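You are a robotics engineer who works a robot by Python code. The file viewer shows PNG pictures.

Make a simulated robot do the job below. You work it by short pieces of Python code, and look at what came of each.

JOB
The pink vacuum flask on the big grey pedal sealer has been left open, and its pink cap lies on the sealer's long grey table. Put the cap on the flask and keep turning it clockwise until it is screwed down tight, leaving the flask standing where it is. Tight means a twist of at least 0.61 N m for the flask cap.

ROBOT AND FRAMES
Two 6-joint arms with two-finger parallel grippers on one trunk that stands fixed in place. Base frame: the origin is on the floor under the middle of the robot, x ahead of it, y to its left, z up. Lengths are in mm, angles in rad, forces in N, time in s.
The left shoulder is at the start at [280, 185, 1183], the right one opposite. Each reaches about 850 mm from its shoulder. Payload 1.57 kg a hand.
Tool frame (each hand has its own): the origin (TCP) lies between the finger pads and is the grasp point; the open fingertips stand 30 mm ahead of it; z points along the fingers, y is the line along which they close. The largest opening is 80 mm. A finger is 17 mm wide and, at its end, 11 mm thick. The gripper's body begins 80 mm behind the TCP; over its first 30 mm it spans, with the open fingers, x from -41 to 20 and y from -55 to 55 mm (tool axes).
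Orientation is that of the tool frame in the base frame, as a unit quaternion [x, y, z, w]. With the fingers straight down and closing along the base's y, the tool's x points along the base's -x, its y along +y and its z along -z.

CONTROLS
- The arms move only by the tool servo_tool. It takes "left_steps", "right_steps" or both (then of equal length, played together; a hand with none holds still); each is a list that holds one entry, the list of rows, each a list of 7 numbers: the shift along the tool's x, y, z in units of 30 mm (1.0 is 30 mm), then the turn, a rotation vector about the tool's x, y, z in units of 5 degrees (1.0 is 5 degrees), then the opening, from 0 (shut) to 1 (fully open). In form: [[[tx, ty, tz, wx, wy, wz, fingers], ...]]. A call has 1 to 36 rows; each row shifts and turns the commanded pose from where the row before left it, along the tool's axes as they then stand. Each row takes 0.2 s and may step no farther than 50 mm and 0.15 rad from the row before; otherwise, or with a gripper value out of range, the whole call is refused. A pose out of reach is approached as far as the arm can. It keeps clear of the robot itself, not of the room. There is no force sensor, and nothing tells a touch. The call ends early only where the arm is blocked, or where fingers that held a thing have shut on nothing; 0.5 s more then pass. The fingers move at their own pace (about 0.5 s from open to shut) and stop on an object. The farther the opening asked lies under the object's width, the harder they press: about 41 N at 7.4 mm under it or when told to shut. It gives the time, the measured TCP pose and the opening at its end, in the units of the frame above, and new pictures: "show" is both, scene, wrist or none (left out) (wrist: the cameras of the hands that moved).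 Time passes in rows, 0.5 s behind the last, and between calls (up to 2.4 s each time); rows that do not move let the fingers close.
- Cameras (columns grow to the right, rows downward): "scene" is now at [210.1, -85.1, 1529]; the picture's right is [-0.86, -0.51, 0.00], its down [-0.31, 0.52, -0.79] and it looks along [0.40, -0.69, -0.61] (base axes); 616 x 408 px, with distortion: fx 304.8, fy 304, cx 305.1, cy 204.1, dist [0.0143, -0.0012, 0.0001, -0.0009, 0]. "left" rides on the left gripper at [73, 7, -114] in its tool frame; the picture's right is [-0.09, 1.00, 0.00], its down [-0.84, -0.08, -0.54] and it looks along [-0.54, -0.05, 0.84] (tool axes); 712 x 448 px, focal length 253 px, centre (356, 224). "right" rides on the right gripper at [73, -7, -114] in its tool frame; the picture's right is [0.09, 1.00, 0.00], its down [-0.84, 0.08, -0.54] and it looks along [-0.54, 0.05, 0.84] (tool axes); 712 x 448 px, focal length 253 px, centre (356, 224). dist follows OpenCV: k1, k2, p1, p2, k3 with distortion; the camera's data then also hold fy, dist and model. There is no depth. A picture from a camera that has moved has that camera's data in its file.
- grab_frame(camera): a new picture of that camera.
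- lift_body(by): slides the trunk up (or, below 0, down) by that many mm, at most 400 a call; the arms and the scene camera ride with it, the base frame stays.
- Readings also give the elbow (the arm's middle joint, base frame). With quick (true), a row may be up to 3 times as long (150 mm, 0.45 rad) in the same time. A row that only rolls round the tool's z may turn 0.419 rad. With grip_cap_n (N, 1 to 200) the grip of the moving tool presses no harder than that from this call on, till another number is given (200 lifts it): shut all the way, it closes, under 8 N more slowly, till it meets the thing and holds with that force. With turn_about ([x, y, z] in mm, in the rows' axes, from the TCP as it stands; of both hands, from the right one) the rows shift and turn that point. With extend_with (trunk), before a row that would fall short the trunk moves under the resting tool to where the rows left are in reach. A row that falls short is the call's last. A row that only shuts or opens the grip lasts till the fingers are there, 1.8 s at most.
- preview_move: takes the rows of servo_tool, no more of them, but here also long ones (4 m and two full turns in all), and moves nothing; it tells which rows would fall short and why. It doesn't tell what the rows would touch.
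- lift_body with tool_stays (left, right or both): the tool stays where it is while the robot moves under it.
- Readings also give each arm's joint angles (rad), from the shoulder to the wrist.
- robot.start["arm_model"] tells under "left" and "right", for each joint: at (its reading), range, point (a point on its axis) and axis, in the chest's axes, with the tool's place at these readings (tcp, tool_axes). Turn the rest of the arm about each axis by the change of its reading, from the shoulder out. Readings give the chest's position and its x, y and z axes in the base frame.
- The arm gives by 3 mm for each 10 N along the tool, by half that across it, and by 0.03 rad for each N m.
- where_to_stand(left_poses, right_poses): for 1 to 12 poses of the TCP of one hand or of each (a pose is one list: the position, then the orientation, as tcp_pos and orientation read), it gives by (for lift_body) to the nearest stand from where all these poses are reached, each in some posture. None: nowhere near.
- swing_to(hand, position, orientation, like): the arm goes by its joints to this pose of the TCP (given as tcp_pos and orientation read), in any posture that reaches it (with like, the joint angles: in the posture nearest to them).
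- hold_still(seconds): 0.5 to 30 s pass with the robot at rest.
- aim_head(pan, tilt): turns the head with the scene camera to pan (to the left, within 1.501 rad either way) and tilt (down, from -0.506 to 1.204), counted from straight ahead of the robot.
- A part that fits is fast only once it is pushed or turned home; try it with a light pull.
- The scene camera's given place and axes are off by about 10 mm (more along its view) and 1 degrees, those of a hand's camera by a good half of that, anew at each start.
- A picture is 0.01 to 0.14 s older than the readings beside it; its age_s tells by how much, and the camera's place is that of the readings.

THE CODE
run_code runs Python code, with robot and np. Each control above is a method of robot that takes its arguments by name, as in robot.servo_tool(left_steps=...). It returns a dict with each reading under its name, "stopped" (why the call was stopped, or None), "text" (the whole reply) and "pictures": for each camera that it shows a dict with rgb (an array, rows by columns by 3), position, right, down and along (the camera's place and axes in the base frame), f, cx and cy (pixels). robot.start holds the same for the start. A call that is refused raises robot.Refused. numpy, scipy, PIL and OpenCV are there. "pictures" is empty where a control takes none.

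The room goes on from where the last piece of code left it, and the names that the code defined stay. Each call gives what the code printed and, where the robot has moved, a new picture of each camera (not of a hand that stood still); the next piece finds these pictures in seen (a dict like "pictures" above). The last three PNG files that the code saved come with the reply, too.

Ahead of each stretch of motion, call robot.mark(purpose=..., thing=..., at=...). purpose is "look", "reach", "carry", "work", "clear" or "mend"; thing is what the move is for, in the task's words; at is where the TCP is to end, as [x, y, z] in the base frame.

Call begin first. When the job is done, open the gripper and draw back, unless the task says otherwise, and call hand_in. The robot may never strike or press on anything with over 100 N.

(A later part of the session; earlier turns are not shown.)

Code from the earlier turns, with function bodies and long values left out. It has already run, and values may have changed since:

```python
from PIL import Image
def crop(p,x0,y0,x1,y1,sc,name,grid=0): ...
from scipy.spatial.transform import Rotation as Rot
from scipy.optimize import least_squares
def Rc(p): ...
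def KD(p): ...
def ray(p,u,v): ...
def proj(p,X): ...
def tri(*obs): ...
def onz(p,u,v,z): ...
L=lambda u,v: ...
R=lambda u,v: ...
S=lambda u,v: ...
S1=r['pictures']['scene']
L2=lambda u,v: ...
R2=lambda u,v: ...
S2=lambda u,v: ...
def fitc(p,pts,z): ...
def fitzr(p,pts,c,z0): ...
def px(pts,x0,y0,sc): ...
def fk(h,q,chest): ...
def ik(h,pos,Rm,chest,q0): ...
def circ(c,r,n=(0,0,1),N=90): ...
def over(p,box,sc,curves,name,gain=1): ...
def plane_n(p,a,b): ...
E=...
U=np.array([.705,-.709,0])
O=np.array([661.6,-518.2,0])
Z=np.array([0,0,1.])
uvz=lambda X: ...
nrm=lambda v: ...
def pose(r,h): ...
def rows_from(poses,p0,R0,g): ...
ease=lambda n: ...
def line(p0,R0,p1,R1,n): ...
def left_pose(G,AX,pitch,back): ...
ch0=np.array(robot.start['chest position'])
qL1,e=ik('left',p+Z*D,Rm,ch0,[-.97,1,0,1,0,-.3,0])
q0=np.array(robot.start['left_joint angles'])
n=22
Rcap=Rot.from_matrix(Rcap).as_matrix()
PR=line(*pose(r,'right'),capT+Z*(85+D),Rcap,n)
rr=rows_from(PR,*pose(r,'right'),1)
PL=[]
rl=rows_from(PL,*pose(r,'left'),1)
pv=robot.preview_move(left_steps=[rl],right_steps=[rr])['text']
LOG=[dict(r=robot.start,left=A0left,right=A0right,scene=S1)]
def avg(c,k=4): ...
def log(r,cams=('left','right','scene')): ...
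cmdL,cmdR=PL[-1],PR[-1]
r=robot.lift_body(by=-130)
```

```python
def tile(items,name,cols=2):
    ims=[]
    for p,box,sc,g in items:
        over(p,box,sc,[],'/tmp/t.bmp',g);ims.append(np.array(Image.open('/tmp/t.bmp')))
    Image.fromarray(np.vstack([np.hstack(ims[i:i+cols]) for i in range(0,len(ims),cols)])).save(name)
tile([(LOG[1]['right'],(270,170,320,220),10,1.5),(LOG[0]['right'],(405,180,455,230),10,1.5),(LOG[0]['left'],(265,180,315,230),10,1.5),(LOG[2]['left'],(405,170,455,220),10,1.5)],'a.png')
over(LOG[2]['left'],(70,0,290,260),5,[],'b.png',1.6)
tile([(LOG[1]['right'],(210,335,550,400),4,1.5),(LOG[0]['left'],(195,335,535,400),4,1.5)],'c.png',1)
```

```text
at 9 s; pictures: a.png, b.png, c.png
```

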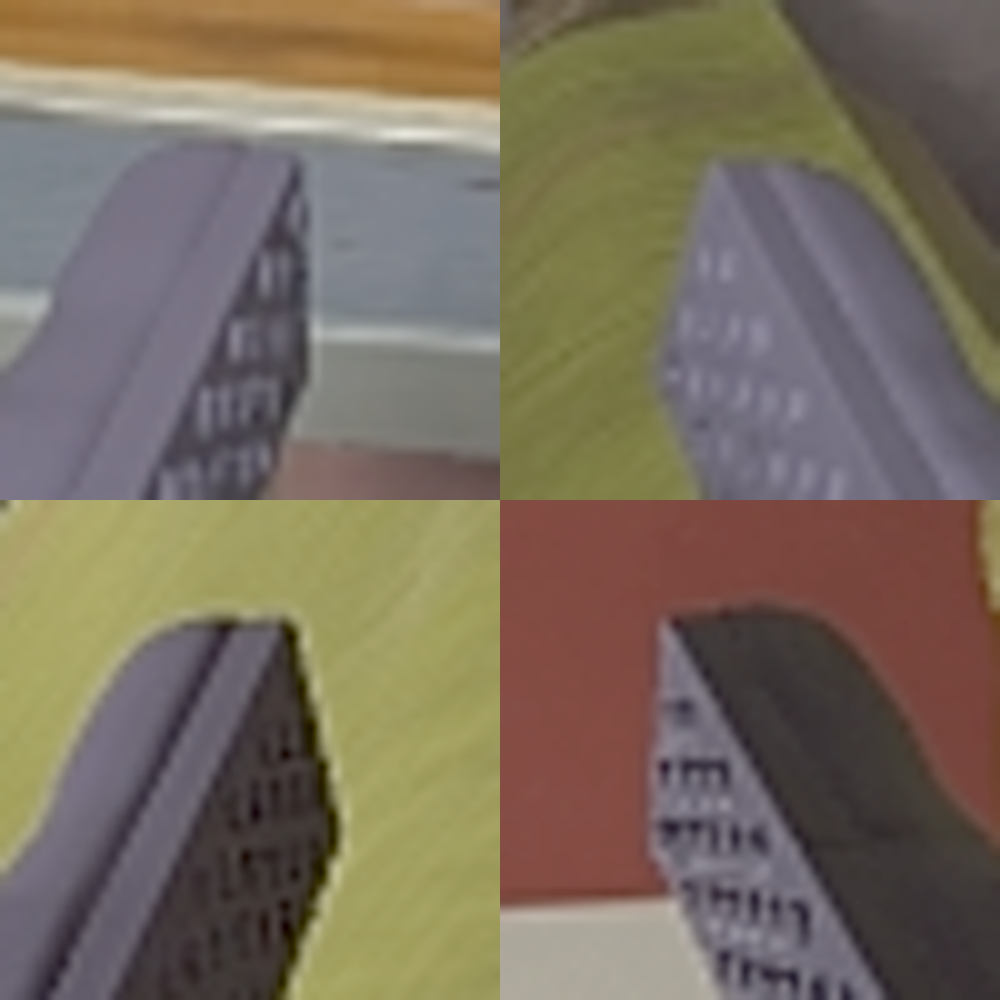

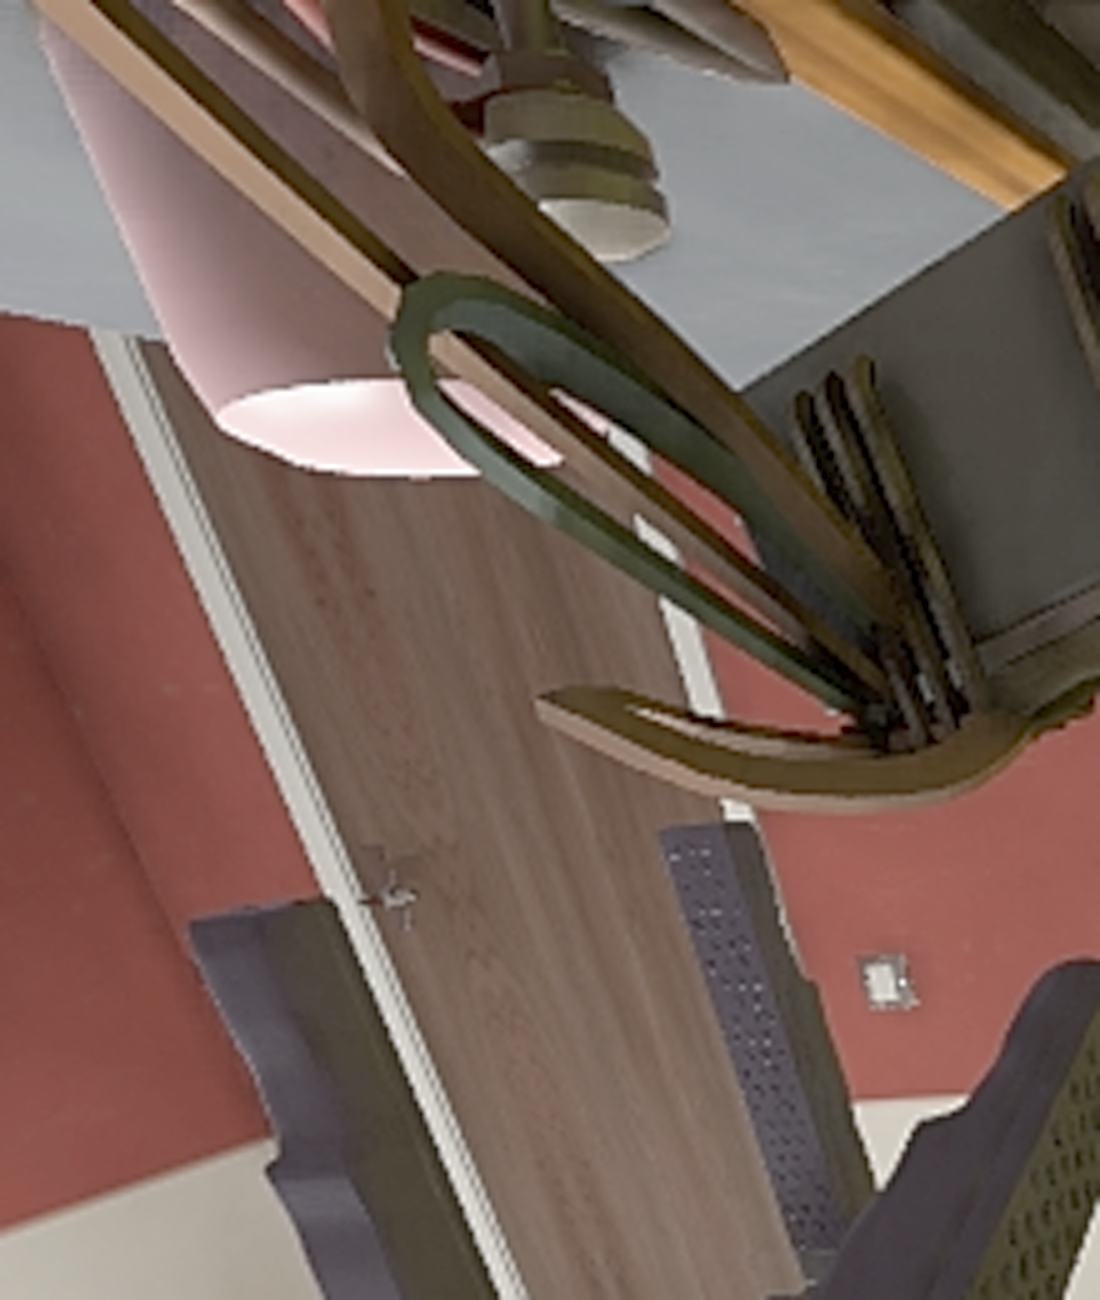

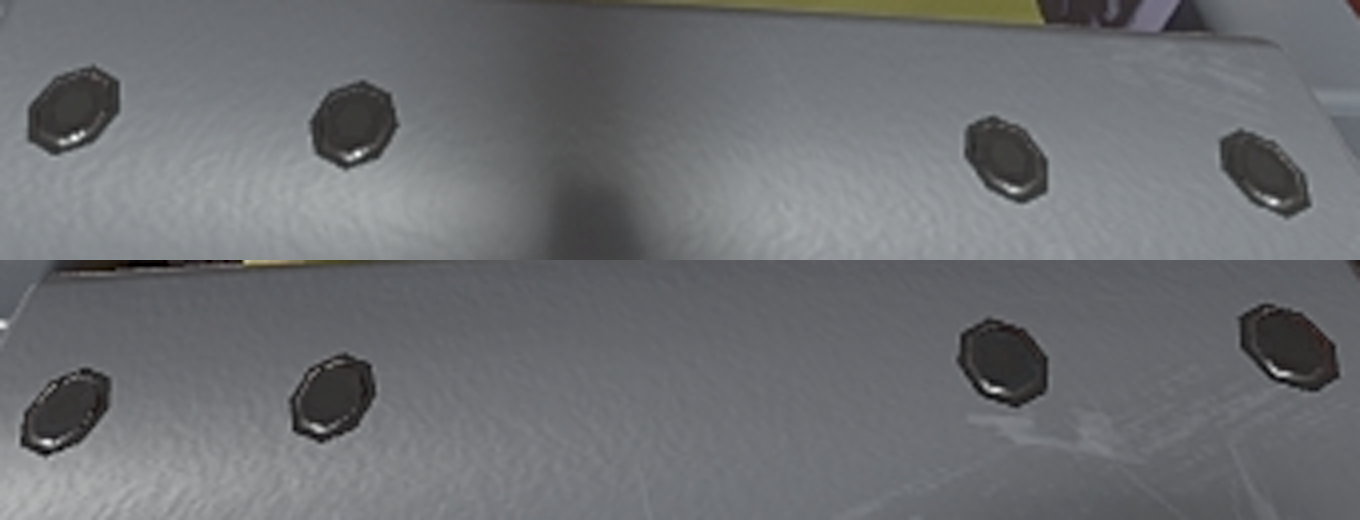

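```python
class BA:
    def __init__(s): s.p={};s.prior={};s.obs=[]
    def var(s,n,v,sig=None,mean=None):
        if n not in s.p:
            s.p[n]=np.atleast_1d(np.array(v,float))
            if sig is not None: s.prior[n]=(s.p[n].copy() if mean is None else np.array(mean,float),np.array(sig,float))
    def cam(s,P,i,c):
        p=LOG[i][c];R0=Rc(p);m=P['m'+c];d=P.get(f'd{i}{c}',np.zeros(6))
        R1=R0@Rot.from_rotvec((m[3:]+d[3:])/1000).as_matrix()
        return dict(p,position=p['position']+R0@(m[:3]+d[:3]),right=R1[:,0],down=R1[:,1],along=R1[:,2],R=R1)
    def add(s,i,c,name,f,w=1):
        s.var(f'd{i}{c}',np.zeros(6),[.6]*3+[1.5]*3);s.obs.append((i,c,name,f,w))
    def res(s,P):
        C={k:s.cam(P,*k) for k in {(o[0],o[1]) for o in s.obs}}
        return [np.ravel(f(P,C[i,c]))*w for i,c,n,f,w in s.obs]
    def solve(s,show=True):
        ks=list(s.p);ix=np.cumsum([0]+[len(s.p[k]) for k in ks])
        un=lambda x:{k:x[a:b] for k,a,b in zip(ks,ix,ix[1:])}
        def f(x):
            P=un(x);return np.concatenate([2.5*x for x in s.res(P)]+[(P[k]-m)/sg for k,(m,sg) in s.prior.items()])
        o=least_squares(f,np.concatenate([s.p[k] for k in ks]),loss='soft_l1',f_scale=2,max_nfev=25,x_scale='jac');s.p=un(o.x)
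        s.sd=un(np.sqrt(np.abs(np.diag(np.linalg.pinv(o.jac.T@o.jac)))))
        if show:
            for k in ks:
                if k[0]!='d': print(k,s.p[k].round(2),'+-',s.sd[k].round(1))
            print([(ob[0],ob[1][0],ob[2],round(float(np.abs(x).max()),1)) for ob,x in zip(s.obs,s.res(s.p)) if np.abs(x).max()>.9])
def pj(C,X):
    Y=(np.atleast_2d(X)-C['position'])@C['R'];x=Y[:,:2]/Y[:,2:]
    if 'dist' in C:
        k=C['dist'];r2=(x**2).sum(1,keepdims=True);a,b=x[:,:1],x[:,1:]
        x=x*(1+k[0]*r2+k[1]*r2**2)+np.c_[2*k[2]*a*b+k[3]*(r2+2*a*a),k[2]*(r2+2*b*b)+2*k[3]*a*b]
    return x*[C['f'],C.get('fy',C['f'])]+[C['cx'],C['cy']]
def dpoly(uv,pts):
    pts=np.array(pts);a=uv[:-1];d=uv[1:]-a;l=np.linalg.norm(d,axis=1);w=pts[:,None]-a
    t=np.clip((w*d).sum(2)/l**2,0,1);j=np.linalg.norm(w-t[...,None]*d,axis=2).argmin(1);w=w[np.arange(len(pts)),j]
    return (w[:,0]*d[j,1]-w[:,1]*d[j,0])/l[j]
def frame(P,o): f=P[o];return f[:3],nrm([f[3]/100,f[4]/100,1])
def sil(C,c0,a,h0,r0,h1,r1,side):
    out=[];k=(r1-r0)/(h1-h0)
    w=C['position']-(c0+a*h0);hh=w@a;w=w-a*hh;D=np.linalg.norm(w);e1=w/D;e2=np.cross(a,e1)
    cs=(r0+k*hh)/D;n=e1*cs+side*e2*np.sqrt(1-cs*cs)
    return np.array([c0+a*h0+n*r0,c0+a*h1+n*r1])
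ring={'mo':lambda P:(0,P['rm'][0]),'mi':lambda P:(0,P['rm'][1]),'nb':lambda P:P['nb'],'bb':lambda P:P['bb'],
      'b0':lambda P:(-50,P['rb'][0]),'b1':lambda P:(-170,P['rb'][0]),'ct':lambda P:(0,P['cp'][0]),'cb':lambda P:(-P['cp'][1],P['cp'][2])}
B=BA()
for c in ('left','right'):B.var('m'+c,np.zeros(6),[4]*3+[8]*3)
B.var('mscene',np.zeros(6),[8,8,14]+[15]*3)
B.var('F',[736,-482,959,-11,9]);B.var('C',[602,-580,826,0,0],[50,50,50,.5,.5]);B.var('rm',[22,18]);B.var('nb',[-32,24]);B.var('bb',[-48,31]);B.var('rb',[30]);B.var('cp',[28,50,31])
B.var('tip',[8.5,40,30],[.5,.3,.5]);B.var('scr',[12,18,32,-70],[30]*4)
def a_ring(i,c,o,n,pts,w=1):
    def f(P,C):
        c0,a=frame(P,o);h,rr=ring[n](P);return dpoly(pj(C,circ(c0+a*h,rr,a,73)),pts)
    B.add(i,c,o+n,f,w)
def a_sil(i,c,o,n0,n1,pts,w=1):
    def g(P,C,side):
        c0,a=frame(P,o);return dpoly(pj(C,sil(C,c0,a,*ring[n0](P),*ring[n1](P),side)),pts)
    side=min((1,-1),key=lambda s:np.abs(g(B.p,B.cam(B.p,i,c),s)).sum())
    B.add(i,c,o+n0+n1,lambda P,C:g(P,C,side),w)
def a_pt(n,*obs,w=1):
    B.var(n,tri(*[(LOG[i][c],*uv) for i,c,uv in obs])[0],[3000]*3)
    for i,c,uv in obs:B.add(i,c,n,lambda P,C,uv=uv:pj(C,P[n])[0]-uv,w)
MNT={}
for c in ('left','right'):
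    T=[(pose(l['r'],c),l[c]) for l in LOG]
    MNT[c]=(np.mean([Rm.T@(p['position']-t) for (t,Rm),p in T],0),Rot.from_matrix([Rm.T@Rc(p) for (t,Rm),p in T]).mean().as_matrix());print(c,[ (Rm.T@(p['position']-t)).round(1) for (t,Rm),p in T])
def toolcam(P,c):
    t,R0=MNT[c];m=P['m'+c];R1=R0@Rot.from_rotvec(m[3:]/1000).as_matrix()
    return dict(position=t+R0@m[:3],R=R1,right=R1[:,0],down=R1[:,1],along=R1[:,2],f=253.1,cx=356.,cy=224.)
def toolpose(P,i,c):
    C=B.cam(P,i,c);T=toolcam(P,c);Rm=C['R']@T['R'].T;return C['position']-Rm@T['position'],Rm
def gfe(P):
    w,y,z=P['tip'];sx,s1,s2,sz=P['scr']
    return np.array([[w,-y,z],[-w,-y,z],[w,y,z],[-w,y,z],[sx,-s2,sz],[sx,-s1,sz],[sx,s1,sz],[sx,s2,sz]])
gr=px([(300,155),(314,378)],270,170,10)+px([(212,158),(150,385)],405,180,10)+px([(74,111),(354,125),(1006,160),(1265,173)],210,335,4)
gl=px([(292,117),(342,333)],265,180,10)+px([(163,117),(148,350)],405,170,10)+px([(65,151),(333,138),(1003,103),(1289,87)],195,335,4)
B.add(2,'right','grip',lambda P,C:pj(toolcam(P,'right'),gfe(P))-gr);B.add(2,'left','grip',lambda P,C:pj(toolcam(P,'left'),gfe(P))-gl)
def xf(P,C):
    t,Rm=toolpose(P,2,'right');return pj(C,t+gfe(P)[[0,1,3]]@Rm.T)-px([(660,830),(725,823),(335,895)],70,0,5)
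B.add(2,'left','rtips',xf,.7)
# flask
a_ring(0,'left','F','mo',px([(103,600),(130,535),(220,508),(330,535),(405,600),(430,670),(400,728),(320,750),(220,730),(140,675)],60,175,10))
a_ring(0,'left','F','bb',px([(400,345),(500,355),(600,405),(670,480),(692,550)],60,175,10))
for (p,e1,e2),c in zip(E,('left','right','scene')):
    a_sil(0,c,'F','b0','b1',e1);a_sil(0,c,'F','b0','b1',e2)
a_ring(0,'right','F','mo',px([(260,700),(290,652),(370,627),(450,650),(482,705)],290,260,10))
a_ring(0,'scene','F','mo',px([(298,255),(325,210),(378,196),(430,212),(454,255),(430,295),(376,311),(322,295)],280,150,10))
k=(270,80,6)
a_ring(1,'right','F','mo',px([(174,1295),(205,1237),(288,1208),(368,1232),(398,1285),(365,1340),(285,1365),(205,1345)],*k))
a_ring(1,'right','F','mi',px([(194,1290),(288,1223),(378,1285),(285,1350)],*k))
a_ring(1,'right','F','bb',px([(160,1085),(215,1038),(290,1022),(360,1042),(408,1090)],*k))
a_sil(1,'right','F','b0','b1',px([(165,850),(146,1080)],*k));a_sil(1,'right','F','b0','b1',px([(384,840),(412,1070)],*k))
a_ring(1,'right','C','ct',px([(326,265),(365,168),(460,128),(550,168),(588,268),(550,365),(457,405),(365,367)],*k))
a_ring(1,'right','C','cb',px([(380,120),(465,87),(550,123)],*k))
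k=(280,0,7)
a_ring(1,'left','F','mo',px([(270,482),(330,410),(470,372),(600,385),(660,440),(600,512),(450,549),(330,535)],*k))
a_ring(1,'left','F','mi',px([(306,475),(470,397),(626,440),(460,527)],*k))
a_ring(1,'left','F','nb',px([(215,130),(250,72),(330,18),(600,15),(660,75)],*k))
k=(220,110,5)
a_ring(2,'right','C','ct',px([(443,205),(490,98),(610,53),(722,100),(768,212),(722,328),(608,375),(490,325)],*k))
a_ring(2,'right','C','cb',px([(510,45),(560,5),(680,3),(730,45)],*k))
a_sil(2,'right','F','b0','b1',px([(281,890),(249,1085)],*k));a_sil(2,'right','F','b0','b1',px([(536,900),(549,1100)],*k))
k=(220,0,4)
a_sil(2,'left','F','b0','b1',px([(360,30),(415,520),(433,680)],*k));a_sil(2,'left','F','b0','b1',px([(680,380),(696,655)],*k))
a_ring(2,'left','F','bb',px([(450,685),(500,677),(570,670),(640,665),(685,665)],*k))
a_ring(2,'left','F','mo',px([(495,888),(540,894),(590,893),(640,886),(670,877)],*k))
a_sil(2,'left','F','mo','nb',px([(473,780),(487,875)],*k));a_sil(2,'left','F','mo','nb',px([(674,765),(675,865)],*k))
k=(70,0,5)
a_ring(2,'left','C','ct',px([(217,418),(250,395),(330,380),(440,380),(570,398),(270,455),(360,474),(450,476),(550,463)],*k))
# points
q1=lambda u,v,*k:px([(u,v)],*k)[0]
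a_pt('rail',(0,'left',q1(205,42,60,175,10)),(0,'right',q1(243,137,290,260,10)),(1,'right',q1(458,757,270,80,6)),(2,'right',q1(607,830,220,110,5)),w=.5)
a_pt('knob',(0,'right',q1(483,630,250,140,6)),(1,'right',q1(635,645,270,80,6)),(2,'right',q1(817,632,220,110,5)),(2,'left',q1(603,228,70,0,5)),(0,'scene',q1(612,785,280,150,10)),w=.4)
a_pt('loop',(1,'right',q1(808,795,270,80,6)),(2,'right',q1(1038,858,220,110,5)),(2,'left',q1(537,700,70,0,5)),(0,'left',q1(740,430,20,100,10)),w=.2)
a_pt('tape',(1,'right',q1(487,479,270,80,6)),(2,'right',q1(640,420,220,110,5)),(0,'right',q1(385,575,250,140,6)),w=.5)
a_pt('sock',(1,'left',q1(833,863,280,0,7)),(0,'scene',q1(698,35,0,0,2)),w=.5)
a_pt('paper',(0,'left',q1(176,111,0,0,2)),(0,'right',q1(415,177,0,0,2)),w=.5)
a_pt('far',(0,'left',q1(38,788,0,0,2)),(0,'right',q1(219,820,0,0,2)),(0,'scene',q1(560,52,240,60,5)),w=.4)
a_pt('strend',(0,'left',q1(788,683,60,90,6)),(2,'left',q1(985,45,220,0,4)),(0,'scene',q1(82,682,280,150,10)),(0,'right',q1(725,903,250,140,6)),w=.5)
import time;t0=time.time();B.solve();print(time.time()-t0)
```

```text
left [array([  73.4,    6.7, -114.1]), array([  73.6,    6.9, -113.1]), array([  74.1,    6.4, -115. ])]
right [array([  74.1,   -7.8, -115.2]), array([  72.4,   -7.8, -116.3]), array([  73.8,   -8.8, -114.8])]
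mleft [-1.52  1.14 -1.3   3.85  5.52 -3.16] +- [0.3 0.5 0.8 2.7 1.9 1.5]
mright [-7.17 -2.42 -1.58  1.55 13.84 -1.25] +- [0.6 0.5 0.8 2.6 2.9 2.1]
mscene [ 6.76 -0.03 -0.65  1.72 18.14 23.83] +- [4.5 4.6 7.3 5.6 5.2 5.8]
F [ 738.5  -485.73  956.54  -11.03    9.48] +- [0.6 0.7 0.6 0.3 0.3]
C [ 608.81 -590.84  816.93    0.11    2.87] +- [0.7 0.8 0.8 0.4 0.7]
rm [22.28 17.95] +- [0.1 0.2]
nb [-32.07  24.24] +- [0.4 0.3]
bb [-47.51  29.91] +- [0.3 0.3]
rb [30.23] +- [0.1]
cp [28.68 55.99 29.28] +- [0.2 7.2 0.8]
tip [ 8.19 40.01 30.61] +- [0.1 0.2 0.5]
scr [  0.31  24.25  44.2  -76.17] +- [2.2 0.7 1.3 1.4]
rail [ 665.21 -523.37  874.83] +- [0.9 0.9 1.1]
knob [ 634.24 -495.73  815.25] +- [0.9 1.1 0.9]
loop [ 611.91 -465.21  869.89] +- [1.  1.9 1.1]
tape [ 647.1  -538.75  760.9 ] +- [1.7 1.4 4. ]
sock [ 1750.57 -1552.79   978.76] +- [30.4 32.1  7.1]
paper [  427.18 -1041.47   132.71] +- [ 2.7  8.6 12. ]
far [ 1338.33 -1193.85   890.51] +- [10.5 10.4  5.1]
strend [ 751.55 -388.    829.27] +- [1.7 1.3 1.1]
[(2, 'r', 'grip', 4.2), (1, 'r', 'Ccb', 1.2), (1, 'l', 'Fmo', 1.0), (2, 'r', 'Cct', 1.3), (2, 'r', 'Ccb', 1.3), (2, 'l', 'Cct', 1.5)]
10.105443000793457
at 9 s; pictures: none, as the robot has not moved
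```

```python
for o,x in zip(B.obs,B.res(B.p)):
    if o[2] in('grip','rtips','Cct','Ccb'):print(o[:3],x.round(1))
B.prior['C']=(B.prior['C'][0],np.array([50,50,50,10,10.]))
B.solve()
def model(P):
    cs=[]
    for o,ns in (('F',['mo','nb','bb','b1']),('C',['ct','cb'])):
        c0,a=frame(P,o)
        for n_ in ns: h,rr_=ring[n_](P);cs.append(circ(c0+a*h,rr_,a))
    return cs
over(B.cam(B.p,2,'right'),(290,95,400,200),9,model(B.p),'a.png',1)
over(B.cam(B.p,2,'left'),(60,0,220,110),7,model(B.p),'b.png',1.2)
over(B.cam(B.p,0,'left'),(20,100,120,175),10,model(B.p),'c.png',1.2)
```

```text
(2, 'right', 'grip') [ 4.2 -0.4  3.   0.2  3.5  0.6  3.5 -0.4 -1.1  1.  -0.1  0.7 -0.2 -0.7 -1.6 -1.1]
(2, 'left', 'grip') [-0.3  0.2  0.1  0.8 -0.2 -0.3  0.1 -0.3  0.3 -0.3 -0.5 -0.3 -0.1  0.   0.4  0.4]
(2, 'left', 'rtips') [-0.6  0.2 -0.5 -0.  -0.3  0.1]
(1, 'right', 'Cct') [ 0.   0.3  0.2  0.   0.3  0.2 -0.2 -0.6]
(1, 'right', 'Ccb') [-0.  -0.2 -1.2]
(2, 'right', 'Cct') [-0.3 -0.2  0.3  0.3  1.3  1.1  0.3 -0.3]
(2, 'right', 'Ccb') [ 1.2  1.3 -0.3 -0.6]
(2, 'left', 'Cct') [-0.6 -1.2 -1.1 -0.2  0.5 -0.  -1.3 -1.5 -0.9]
mleft [-3.76  2.24 -5.14  6.37 17.22 -6.84] +- [0.2 0.5 0.7 2.5 1.3 1.4]
mright [-2.62 -0.39 -5.37  9.38  0.34 -0.98] +- [0.4 0.5 0.7 2.3 2.2 1.6]
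mscene [ 1.21  4.77 -7.1   5.35 23.9  12.32] +- [4.2 4.3 7.4 5.3 5.  5.5]
F [ 739.39 -485.17  955.59  -11.04   10.6 ] +- [0.5 0.5 0.5 0.3 0.3]
C [ 607.26 -592.69  815.61    1.19    4.66] +- [0.5 0.6 0.7 0.8 0.6]
rm [22.47 18.2 ] +- [0.1 0.2]
nb [-32.61  24.73] +- [0.4 0.3]
bb [-48.12  30.25] +- [0.3 0.3]
rb [30.73] +- [0.1]
cp [29.06 58.86 29.04] +- [0.2 6.3 0.8]
tip [ 8.3  40.78 30.07] +- [0.1 0.2 0.4]
scr [ 19.11  18.44  33.67 -89.28] +- [1.4 0.4 0.8 0.9]
rail [ 665.18 -523.21  873.08] +- [0.8 0.8 1. ]
knob [ 632.93 -496.48  813.15] +- [0.7 1.  0.8]
loop [ 610.44 -464.9   868.59] +- [0.9 1.8 1. ]
tape [ 646.65 -540.54  757.66] +- [1.7 1.3 4.1]
sock [ 1812.99 -1599.76   972.32] +- [30.6 32.2  7.1]
paper [  423.93 -1079.8     78.16] +- [ 2.7  8.7 12.2]
far [ 1384.15 -1236.3    870.65] +- [10.4 10.7  5.1]
strend [ 752.99 -387.96  825.15] +- [1.7 1.3 1. ]
[(1, 'r', 'Ccb', 1.0), (2, 'r', 'Ccb', 1.3)]
at 9 s; pictures: a.png, b.png, c.png
```

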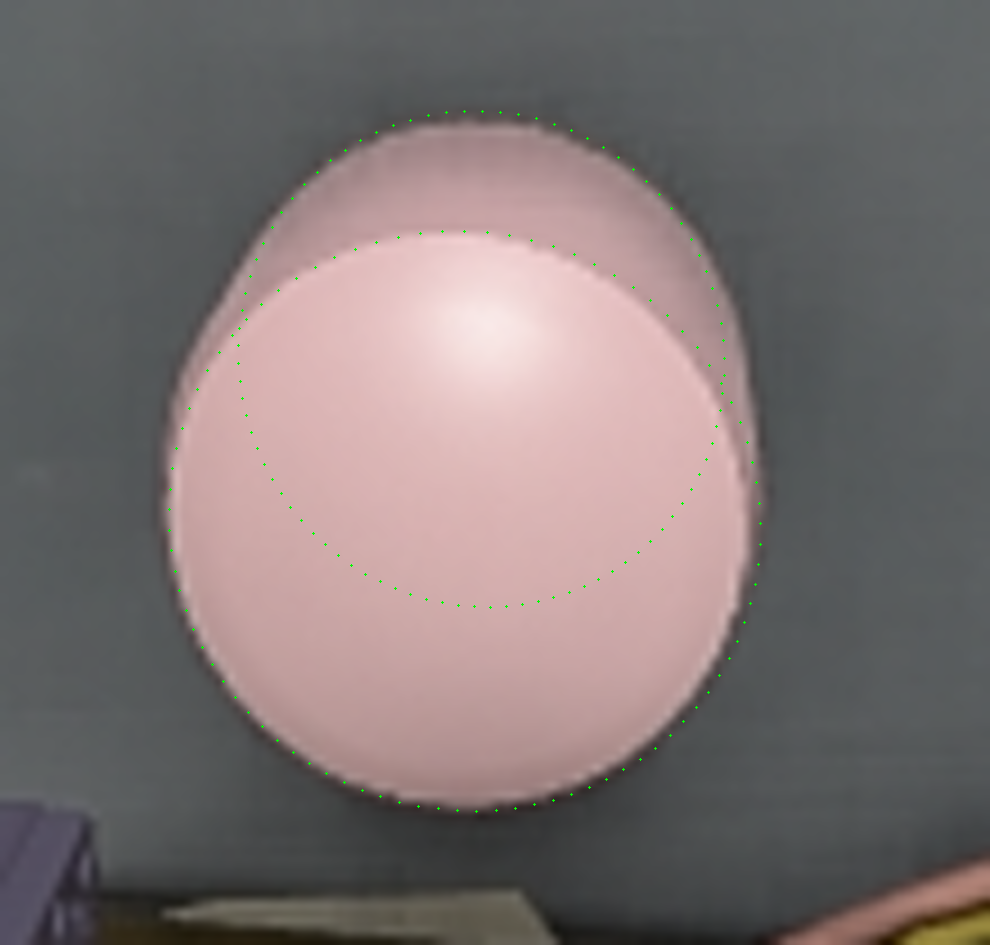

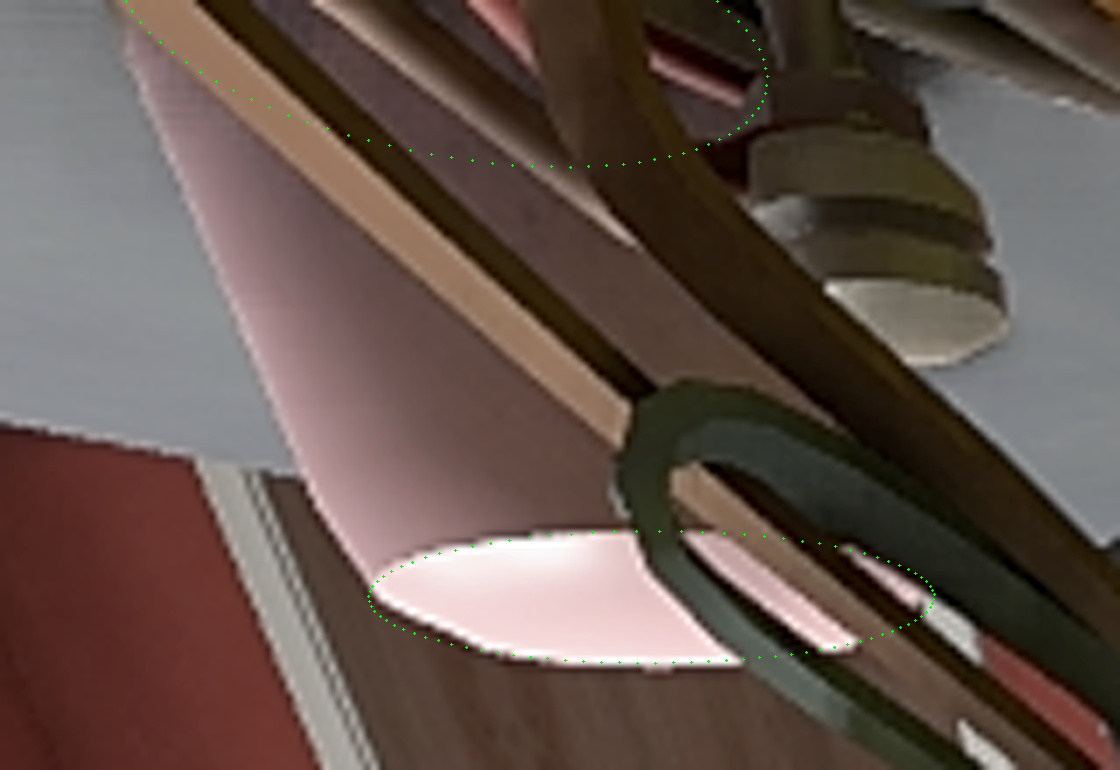

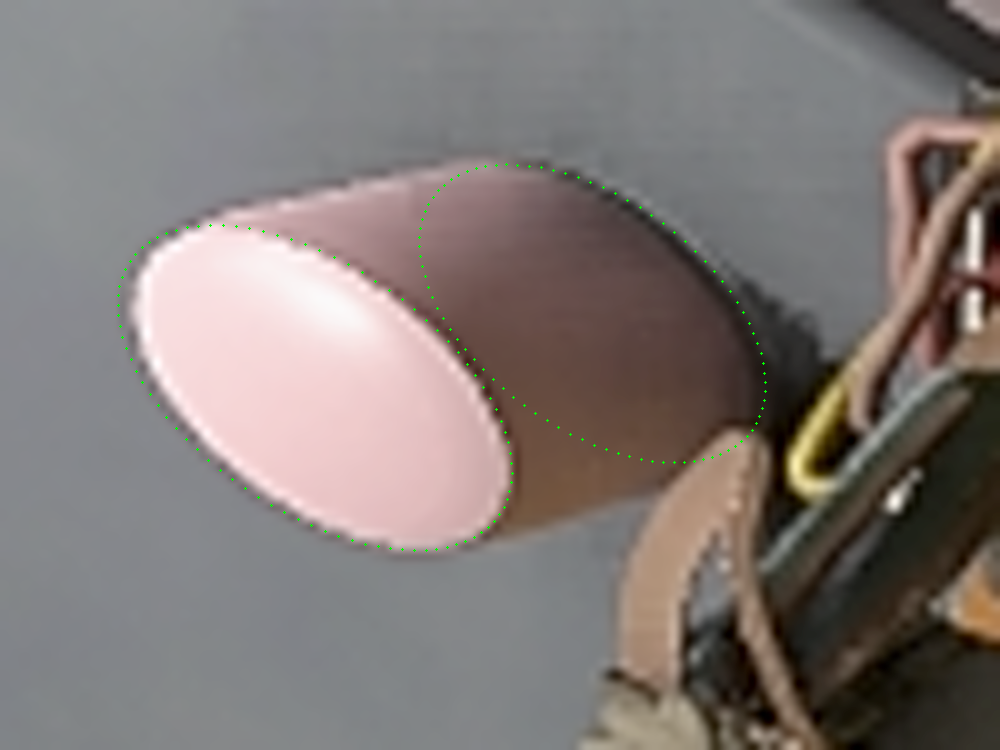

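```python
ring['cm']=lambda P:(-14,P['cp'][2])
k=(60,0,7)
a_sil(2,'left','C','cb','cm',px([(125,50),(205,240),(290,450)],*k))
k=(290,95,9)
a_sil(2,'right','C','cb','cm',px([(250,250),(200,350)],*k));a_sil(2,'right','C','cb','cm',px([(737,305),(757,420)],*k))
k=(20,100,10)
a_ring(0,'left','C','ct',px([(130,300),(160,245),(225,225),(330,255),(440,335),(500,430),(500,505),(420,552),(300,515),(190,425)],*k))
a_ring(0,'left','C','cb',px([(470,158),(550,170),(640,222),(715,302),(752,385)],*k),.6)
a_sil(0,'left','C','cb','cm',px([(290,195),(440,162)],*k));a_sil(0,'left','C','cb','cm',px([(540,532),(630,503)],*k))
def a_vert(i,c,a,b):
    def f(P,C):
        o,d=ray(C,*a);X=o+d*2000;return dpoly(pj(C,[X,X+Z*50]),[b])
    B.add(i,c,'vert',f,.5)
a_vert(2,'left',q1(85,330,70,0,5),q1(508,1295,70,0,5))
a_vert(0,'left',L2(1055,208)[1:],L2(1420,296)[1:])
def solve(s,show=True,it=8):
    ks=list(s.p);ix=np.cumsum([0]+[len(s.p[k]) for k in ks]);un=lambda x:{k:x[a:b] for k,a,b in zip(ks,ix,ix[1:])}
    def f(x):
        P=un(x);return np.concatenate([2.5*x for x in s.res(P)]+[(P[k]-m)/sg for k,(m,sg) in s.prior.items()])
    x=np.concatenate([s.p[k] for k in ks])
    for _ in range(it):
        e=f(x);J=np.array([(f(x+1e-4*d)-e)/1e-4 for d in np.eye(len(x))]).T;w=1/np.sqrt(1+(e/2)**2)
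        H=J.T@(J*w[:,None])+1e-7*np.eye(len(x));dx=-np.linalg.solve(H,J.T@(w*e));x=x+dx
    s.p=un(x);s.sd=un(np.sqrt(np.diag(np.linalg.inv(H))));print('last step',np.abs(dx).max(),'rms',f(x).std())
    if show:
        for k in ks:
            if k[0]!='d': print(k,s.p[k].round(2),'+-',s.sd[k].round(1))
        print([(ob[0],ob[1][0],ob[2],round(float(np.abs(x).max()),1)) for ob,x in zip(s.obs,s.res(s.p)) if np.abs(x).max()>.9])
BA.solve=solve
B.solve()
for n_ in('rail','knob','loop','tape','strend'):print(n_,uvz(B.p[n_]))
print(uvz(B.p['F'][:3]),uvz(B.p['C'][:3]))
C=B.cam(B.p,2,'left')
def onu(C,uv,u0):
    o,d=ray(C,*uv);return o+d*(u0-(o-O)@U)/(d@U)
for p_ in px([(180,620),(275,570),(420,505),(680,370),(900,290),(190,515),(390,408),(680,262),(0,305),(460,0)],220,0,4):print(uvz(onu(C,p_,-25)),uvz(onu(C,p_,-10)))
C=B.cam(B.p,2,'right');print(uvz(onz(C,*q1(765,838,220,110,5),872)),uvz(onz(C,*q1(1052,795,220,110,5),850)))
```

```text
last step 0.0035485798965601465 rms 0.7897921871201784
mleft [-3.65  1.77 -4.88  3.84 16.06 -5.29] +- [0.1 0.4 0.6 1.7 1.2 1.2]
mright [-2.5  -0.82 -5.12  7.37 -0.57 -0.59] +- [0.4 0.4 0.6 1.8 2.  1.4]
mscene [ 1.69  5.62 -7.14  6.88 23.42 14.24] +- [4.1 4.2 7.2 5.1 4.8 5.3]
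F [ 739.39 -485.5   955.97  -11.28   10.51] +- [0.4 0.5 0.5 0.2 0.3]
C [ 607.69 -592.53  815.38    0.57    3.24] +- [0.5 0.5 0.6 0.4 0.4]
rm [22.46 18.19] +- [0.1 0.2]
nb [-32.55  24.71] +- [0.3 0.2]
bb [-48.15  30.16] +- [0.2 0.3]
rb [30.71] +- [0.1]
cp [28.96 51.69 30.65] +- [0.1 1.  0.2]
tip [ 8.29 40.72 30.16] +- [0.1 0.2 0.4]
scr [ 19.43  18.39  33.58 -89.04] +- [1.3 0.4 0.8 0.8]
rail [ 665.34 -523.42  873.33] +- [0.8 0.7 1. ]
knob [ 633.38 -496.51  813.16] +- [0.7 1.  0.8]
loop [ 610.74 -464.97  868.47] +- [0.9 1.8 1. ]
tape [ 646.97 -540.65  758.25] +- [1.6 1.3 3.9]
sock [ 1804.99 -1594.23   977.05] +- [29.4 31.1  6.3]
paper [  425.5  -1080.34    77.95] +- [ 2.4  8.2 11.1]
far [ 1380.   -1233.85   874.43] +- [ 9.6 10.2  4.5]
strend [ 753.53 -388.31  825.52] +- [1.6 1.2 0.9]
[(2, 'r', 'Ccb', 1.5), (2, 'l', 'Cct', 1.4), (2, 'l', 'vert', 1.4)]
rail [  6.337  -1.032 873.332]
knob [-35.275  -4.719 813.162]
loop [-73.592   1.468 868.466]
tape [  5.599 -26.2   758.25 ]
strend [-27.279 156.75  825.516]
[ 31.657  78.202 955.972] [ 14.694 -90.622 815.38 ]
[-25.     22.049 883.315] [-10.     13.018 883.803]
[-25.     42.421 877.081] [-10.     35.164 877.026]
[-25.     70.471 870.121] [-10.     65.655 869.46 ]
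[-25.    114.586 856.722] [-10.    113.608 854.896]
[-25.    146.292 851.328] [-10.    148.074 849.032]
[-25.     28.766 866.251] [-10.     20.32  865.254]
[-25.     68.039 855.076] [-10.     63.01  853.106]
[-25.    115.764 842.62 ] [-10.    114.888 839.567]
[-25.      3.064 829.667] [-10.     -7.619 825.486]
[-25.     87.995 805.644] [-10.     84.703 799.373]
[-22.054  -0.751 872.   ] [-80.617   3.247 850.   ]
at 9 s; pictures: none, as the robot has not moved
```

```python
Cs={(i,c):B.cam(B.p,i,c) for i in range(3) for c in('left','right')}
for z in (755,762,769,776):
    print(z,'outer',[uvz(onz(Cs[k],*uv,z))[:2].round() for k,uv in (((0,'right'),(250,155.5)),((0,'right'),(150,253)),((2,'left'),(60,60)),((2,'left'),(100,67)),((1,'left'),(280,57)),((1,'left'),(320,78)))])
    print('   near',[uvz(onz(Cs[k],*uv,z))[:2].round() for k,uv in (((0,'right'),(268,143)),((1,'right'),(415,80)),((1,'right'),(403,148)),((2,'right'),(435.5,110)),((2,'right'),(420,178)))])
over(LOG[2]['left'],(0,0,200,120),6,[],'a.png',1.3)
over(LOG[0]['right'],(40,120,340,400),4,[],'b.png',1.3)
```

```text
755 outer [array([ -33., -252.]), array([ 379., -256.]), array([  68., -261.]), array([ 107., -259.]), array([ 658., -258.]), array([1033., -257.])]
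   near [array([ -81., -245.]), array([ -77., -148.]), array([-78., -52.]), array([ -77., -127.]), array([-78., -53.])]
762 outer [array([ -36., -252.]), array([ 369., -256.]), array([  53., -239.]), array([  90., -237.]), array([ 634., -247.]), array([ 999., -246.])]
   near [array([ -84., -245.]), array([ -76., -149.]), array([-77., -54.]), array([ -75., -128.]), array([-76., -56.])]
769 outer [array([ -40., -251.]), array([ 360., -255.]), array([  38., -217.]), array([  73., -215.]), array([ 611., -236.]), array([ 965., -235.])]
   near [array([ -87., -245.]), array([ -74., -149.]), array([-76., -56.]), array([ -73., -129.]), array([-73., -58.])]
776 outer [array([ -44., -251.]), array([ 351., -255.]), array([  23., -195.]), array([  55., -193.]), array([ 587., -226.]), array([ 930., -225.])]
   near [array([ -90., -244.]), array([ -73., -149.]), array([-74., -58.]), array([ -70., -130.]), array([-71., -61.])]
at 9 s; pictures: a.png, b.png
```

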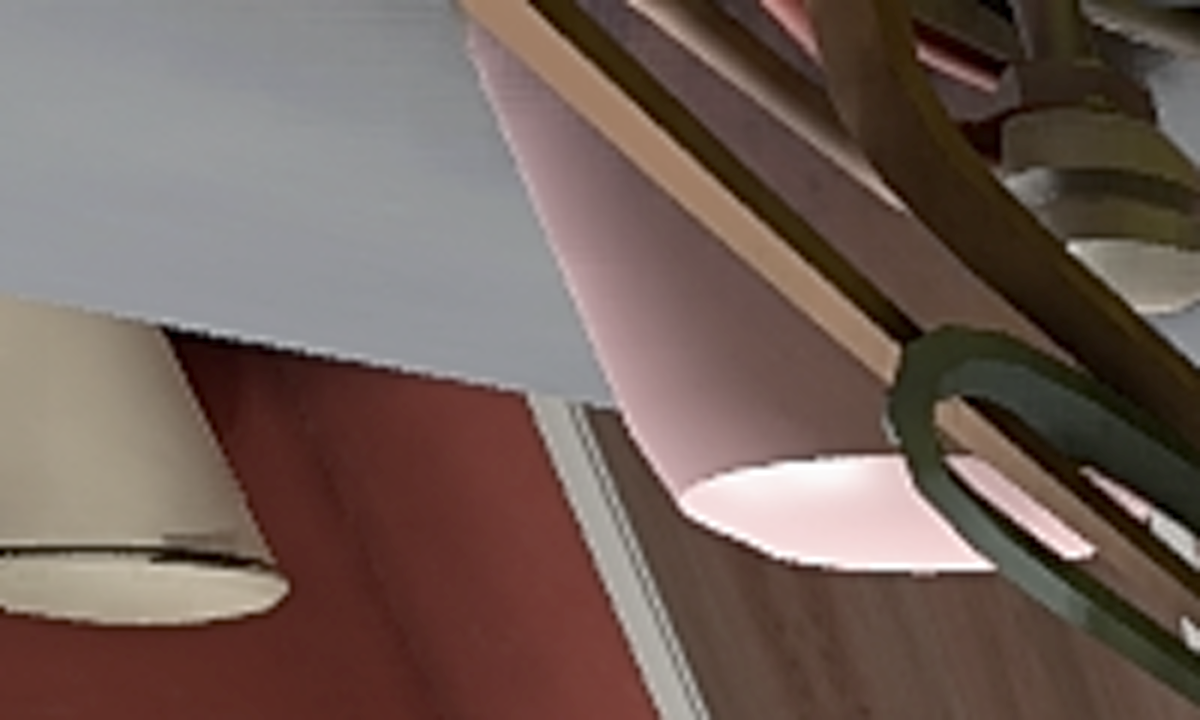

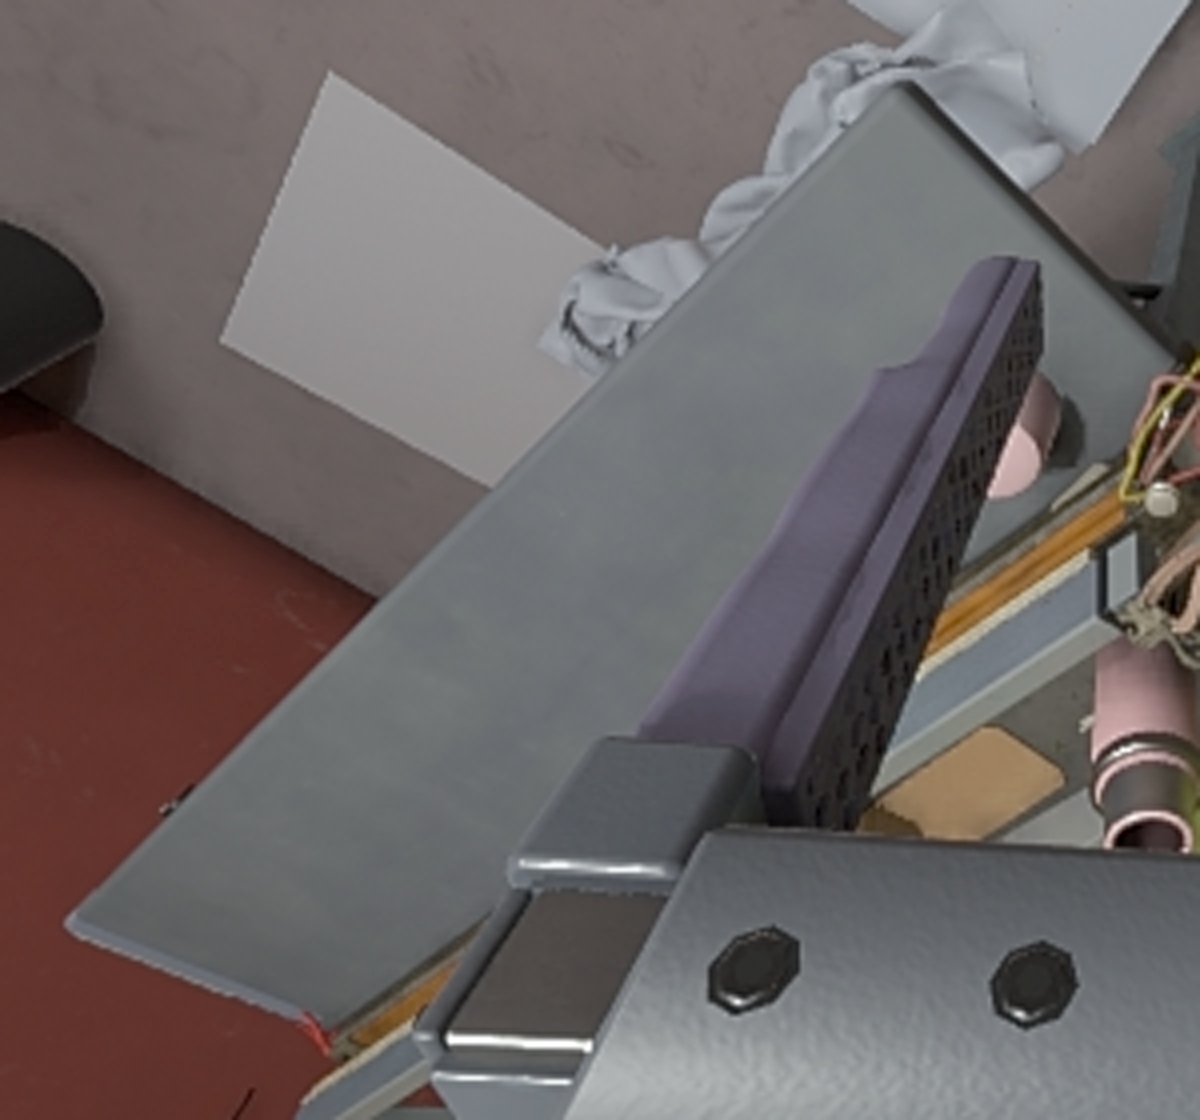

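```python
B.obs=[o for o in B.obs if o[:3] not in((2,'left','Cct'),(2,'right','Ccb'))]
a_ring(2,'left','C','ct',px([(217,418),(250,395),(330,380),(440,380),(570,398)],70,0,5))
a_ring(2,'right','C','cb',px([(310,178),(390,133),(480,120),(570,137),(660,195)],290,95,9))
B.prior['C']=(B.prior['C'][0],np.array([50,50,50,.05,.05]))
B.solve(False,4);print(B.p['C'],B.p['cp'],B.p['F'])
mouth,AX=frame(B.p,'F');capT=B.p['C'][:3].copy()
cmdL=(cmdL[0]-Z*130,cmdL[1]);cmdR=(cmdR[0]-Z*130,cmdR[1])
print(cmdL[0],toolpose(B.p,2,'left')[0],cmdR[0],toolpose(B.p,2,'right')[0])
tL=left_pose(mouth-AX*64,AX,np.radians(12),6);tR=(np.r_[capT[:2],800.],Rcap)
n=12
rl=rows_from(line(*cmdL,*tL,n),*cmdL,1);rr=rows_from(line(*cmdR,*tR,n),*cmdR,1)
pv=robot.preview_move(left_steps=[rl],right_steps=[rr])['text'];print(pv,tL[0],tR[0])
def err(r,h,t):
    p,Rm=pose(r,h);print(h,'off (tool axes) mm',(t[1].T@(p-t[0])).round(1),'mrad',(1000*Rot.from_matrix(t[1].T@Rm).as_rotvec()).round(),'width',r[h+'_gripper_width'])
# right hand: finish the sideways shift before the tips reach the cap's top
PRs=[(np.r_[cmdR[0][:2]+(tR[0]-cmdR[0])[:2]*(1-(1-s)**3),cmdR[0][2]+(tR[0]-cmdR[0])[2]*s],Rcap) for s in ease(n)]
rr=rows_from(PRs,*cmdR,1)
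if 'every row' in pv and np.linalg.norm(capT-[607.5,-592.5,816])<4:
    robot.mark(purpose="reach",thing="pink cap (right hand) and pink vacuum flask (left hand)",at=[float(x) for x in tR[0]])
    r=robot.servo_tool(left_steps=[rl],right_steps=[rr]);log(r);cmdL,cmdR=tL,tR
    err(r,'left',tL);err(r,'right',tR)
    over(B.cam(B.p,3,'right'),(230,130,490,340),5,model(B.p),'a.png',1.2)
    over(B.cam(B.p,3,'left'),(220,90,500,350),4,model(B.p),'b.png',1.5)
```

```text
last step 0.05452747696584557 rms 0.6752528765711149
[ 608.215 -592.472  814.775   -0.002    0.011] [28.904 50.77  31.255] [ 739.507 -485.042  956.338  -11.198   10.52 ]
[ 682.806 -402.726  922.576] [ 681.262 -402.482  924.043] [ 600.5 -574.5  917.4] [ 599.818 -574.156  918.757]
every row is in reach [ 743.264 -486.861  894.328] [ 608.215 -592.472  800.   ]
3 time_s: 11.4
left_tcp_pos: [742.3, -487.5, 895.9]
left_orientation: [0.375, 0.682, -0.283, 0.56]
left_gripper_width: 80.0
left_joint angles: [-0.967, 1.421, 0.0, 0.705, -0.017, -0.344, -0.019]
left_elbow: [467.9, -87.4, 1065.7]
right_tcp_pos: [607.2, -593.9, 801.3]
right_orientation: [-0.38, 0.925, -0.002, -0.001]
right_gripper_width: 80.1
right_joint angles: [0.894, 0.976, 0.0, 1.382, -0.003, 0.78, -1.672]
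right_elbow: [463.5, -411.6, 1207.5]
left joints allow a turn about the tool's z of: [2.967, -2.967]
right joints allow a turn about the tool's z of: [4.538, -1.222]
trunk travel left (down, up): [-648.0, 342.0]
chest position: [280.6, 0.3, 1052.8]
chest axes: [[1.0, 0.0, -0.0001], [0.0, 1.0, 0.0001], [0.0001, -0.0001, 1.0]]
head pan, tilt: [-0.62, 0.798]
left off (tool axes) mm [-1.6 -1.1 -0.3] mrad [3. 4. 1.] width 80.0
right off (tool axes) mm [ 1.7 -0.3 -1.3] mrad [3. 3. 3.] width 80.1
at 11 s; pictures: scene, right, left, a.png, b.png
```

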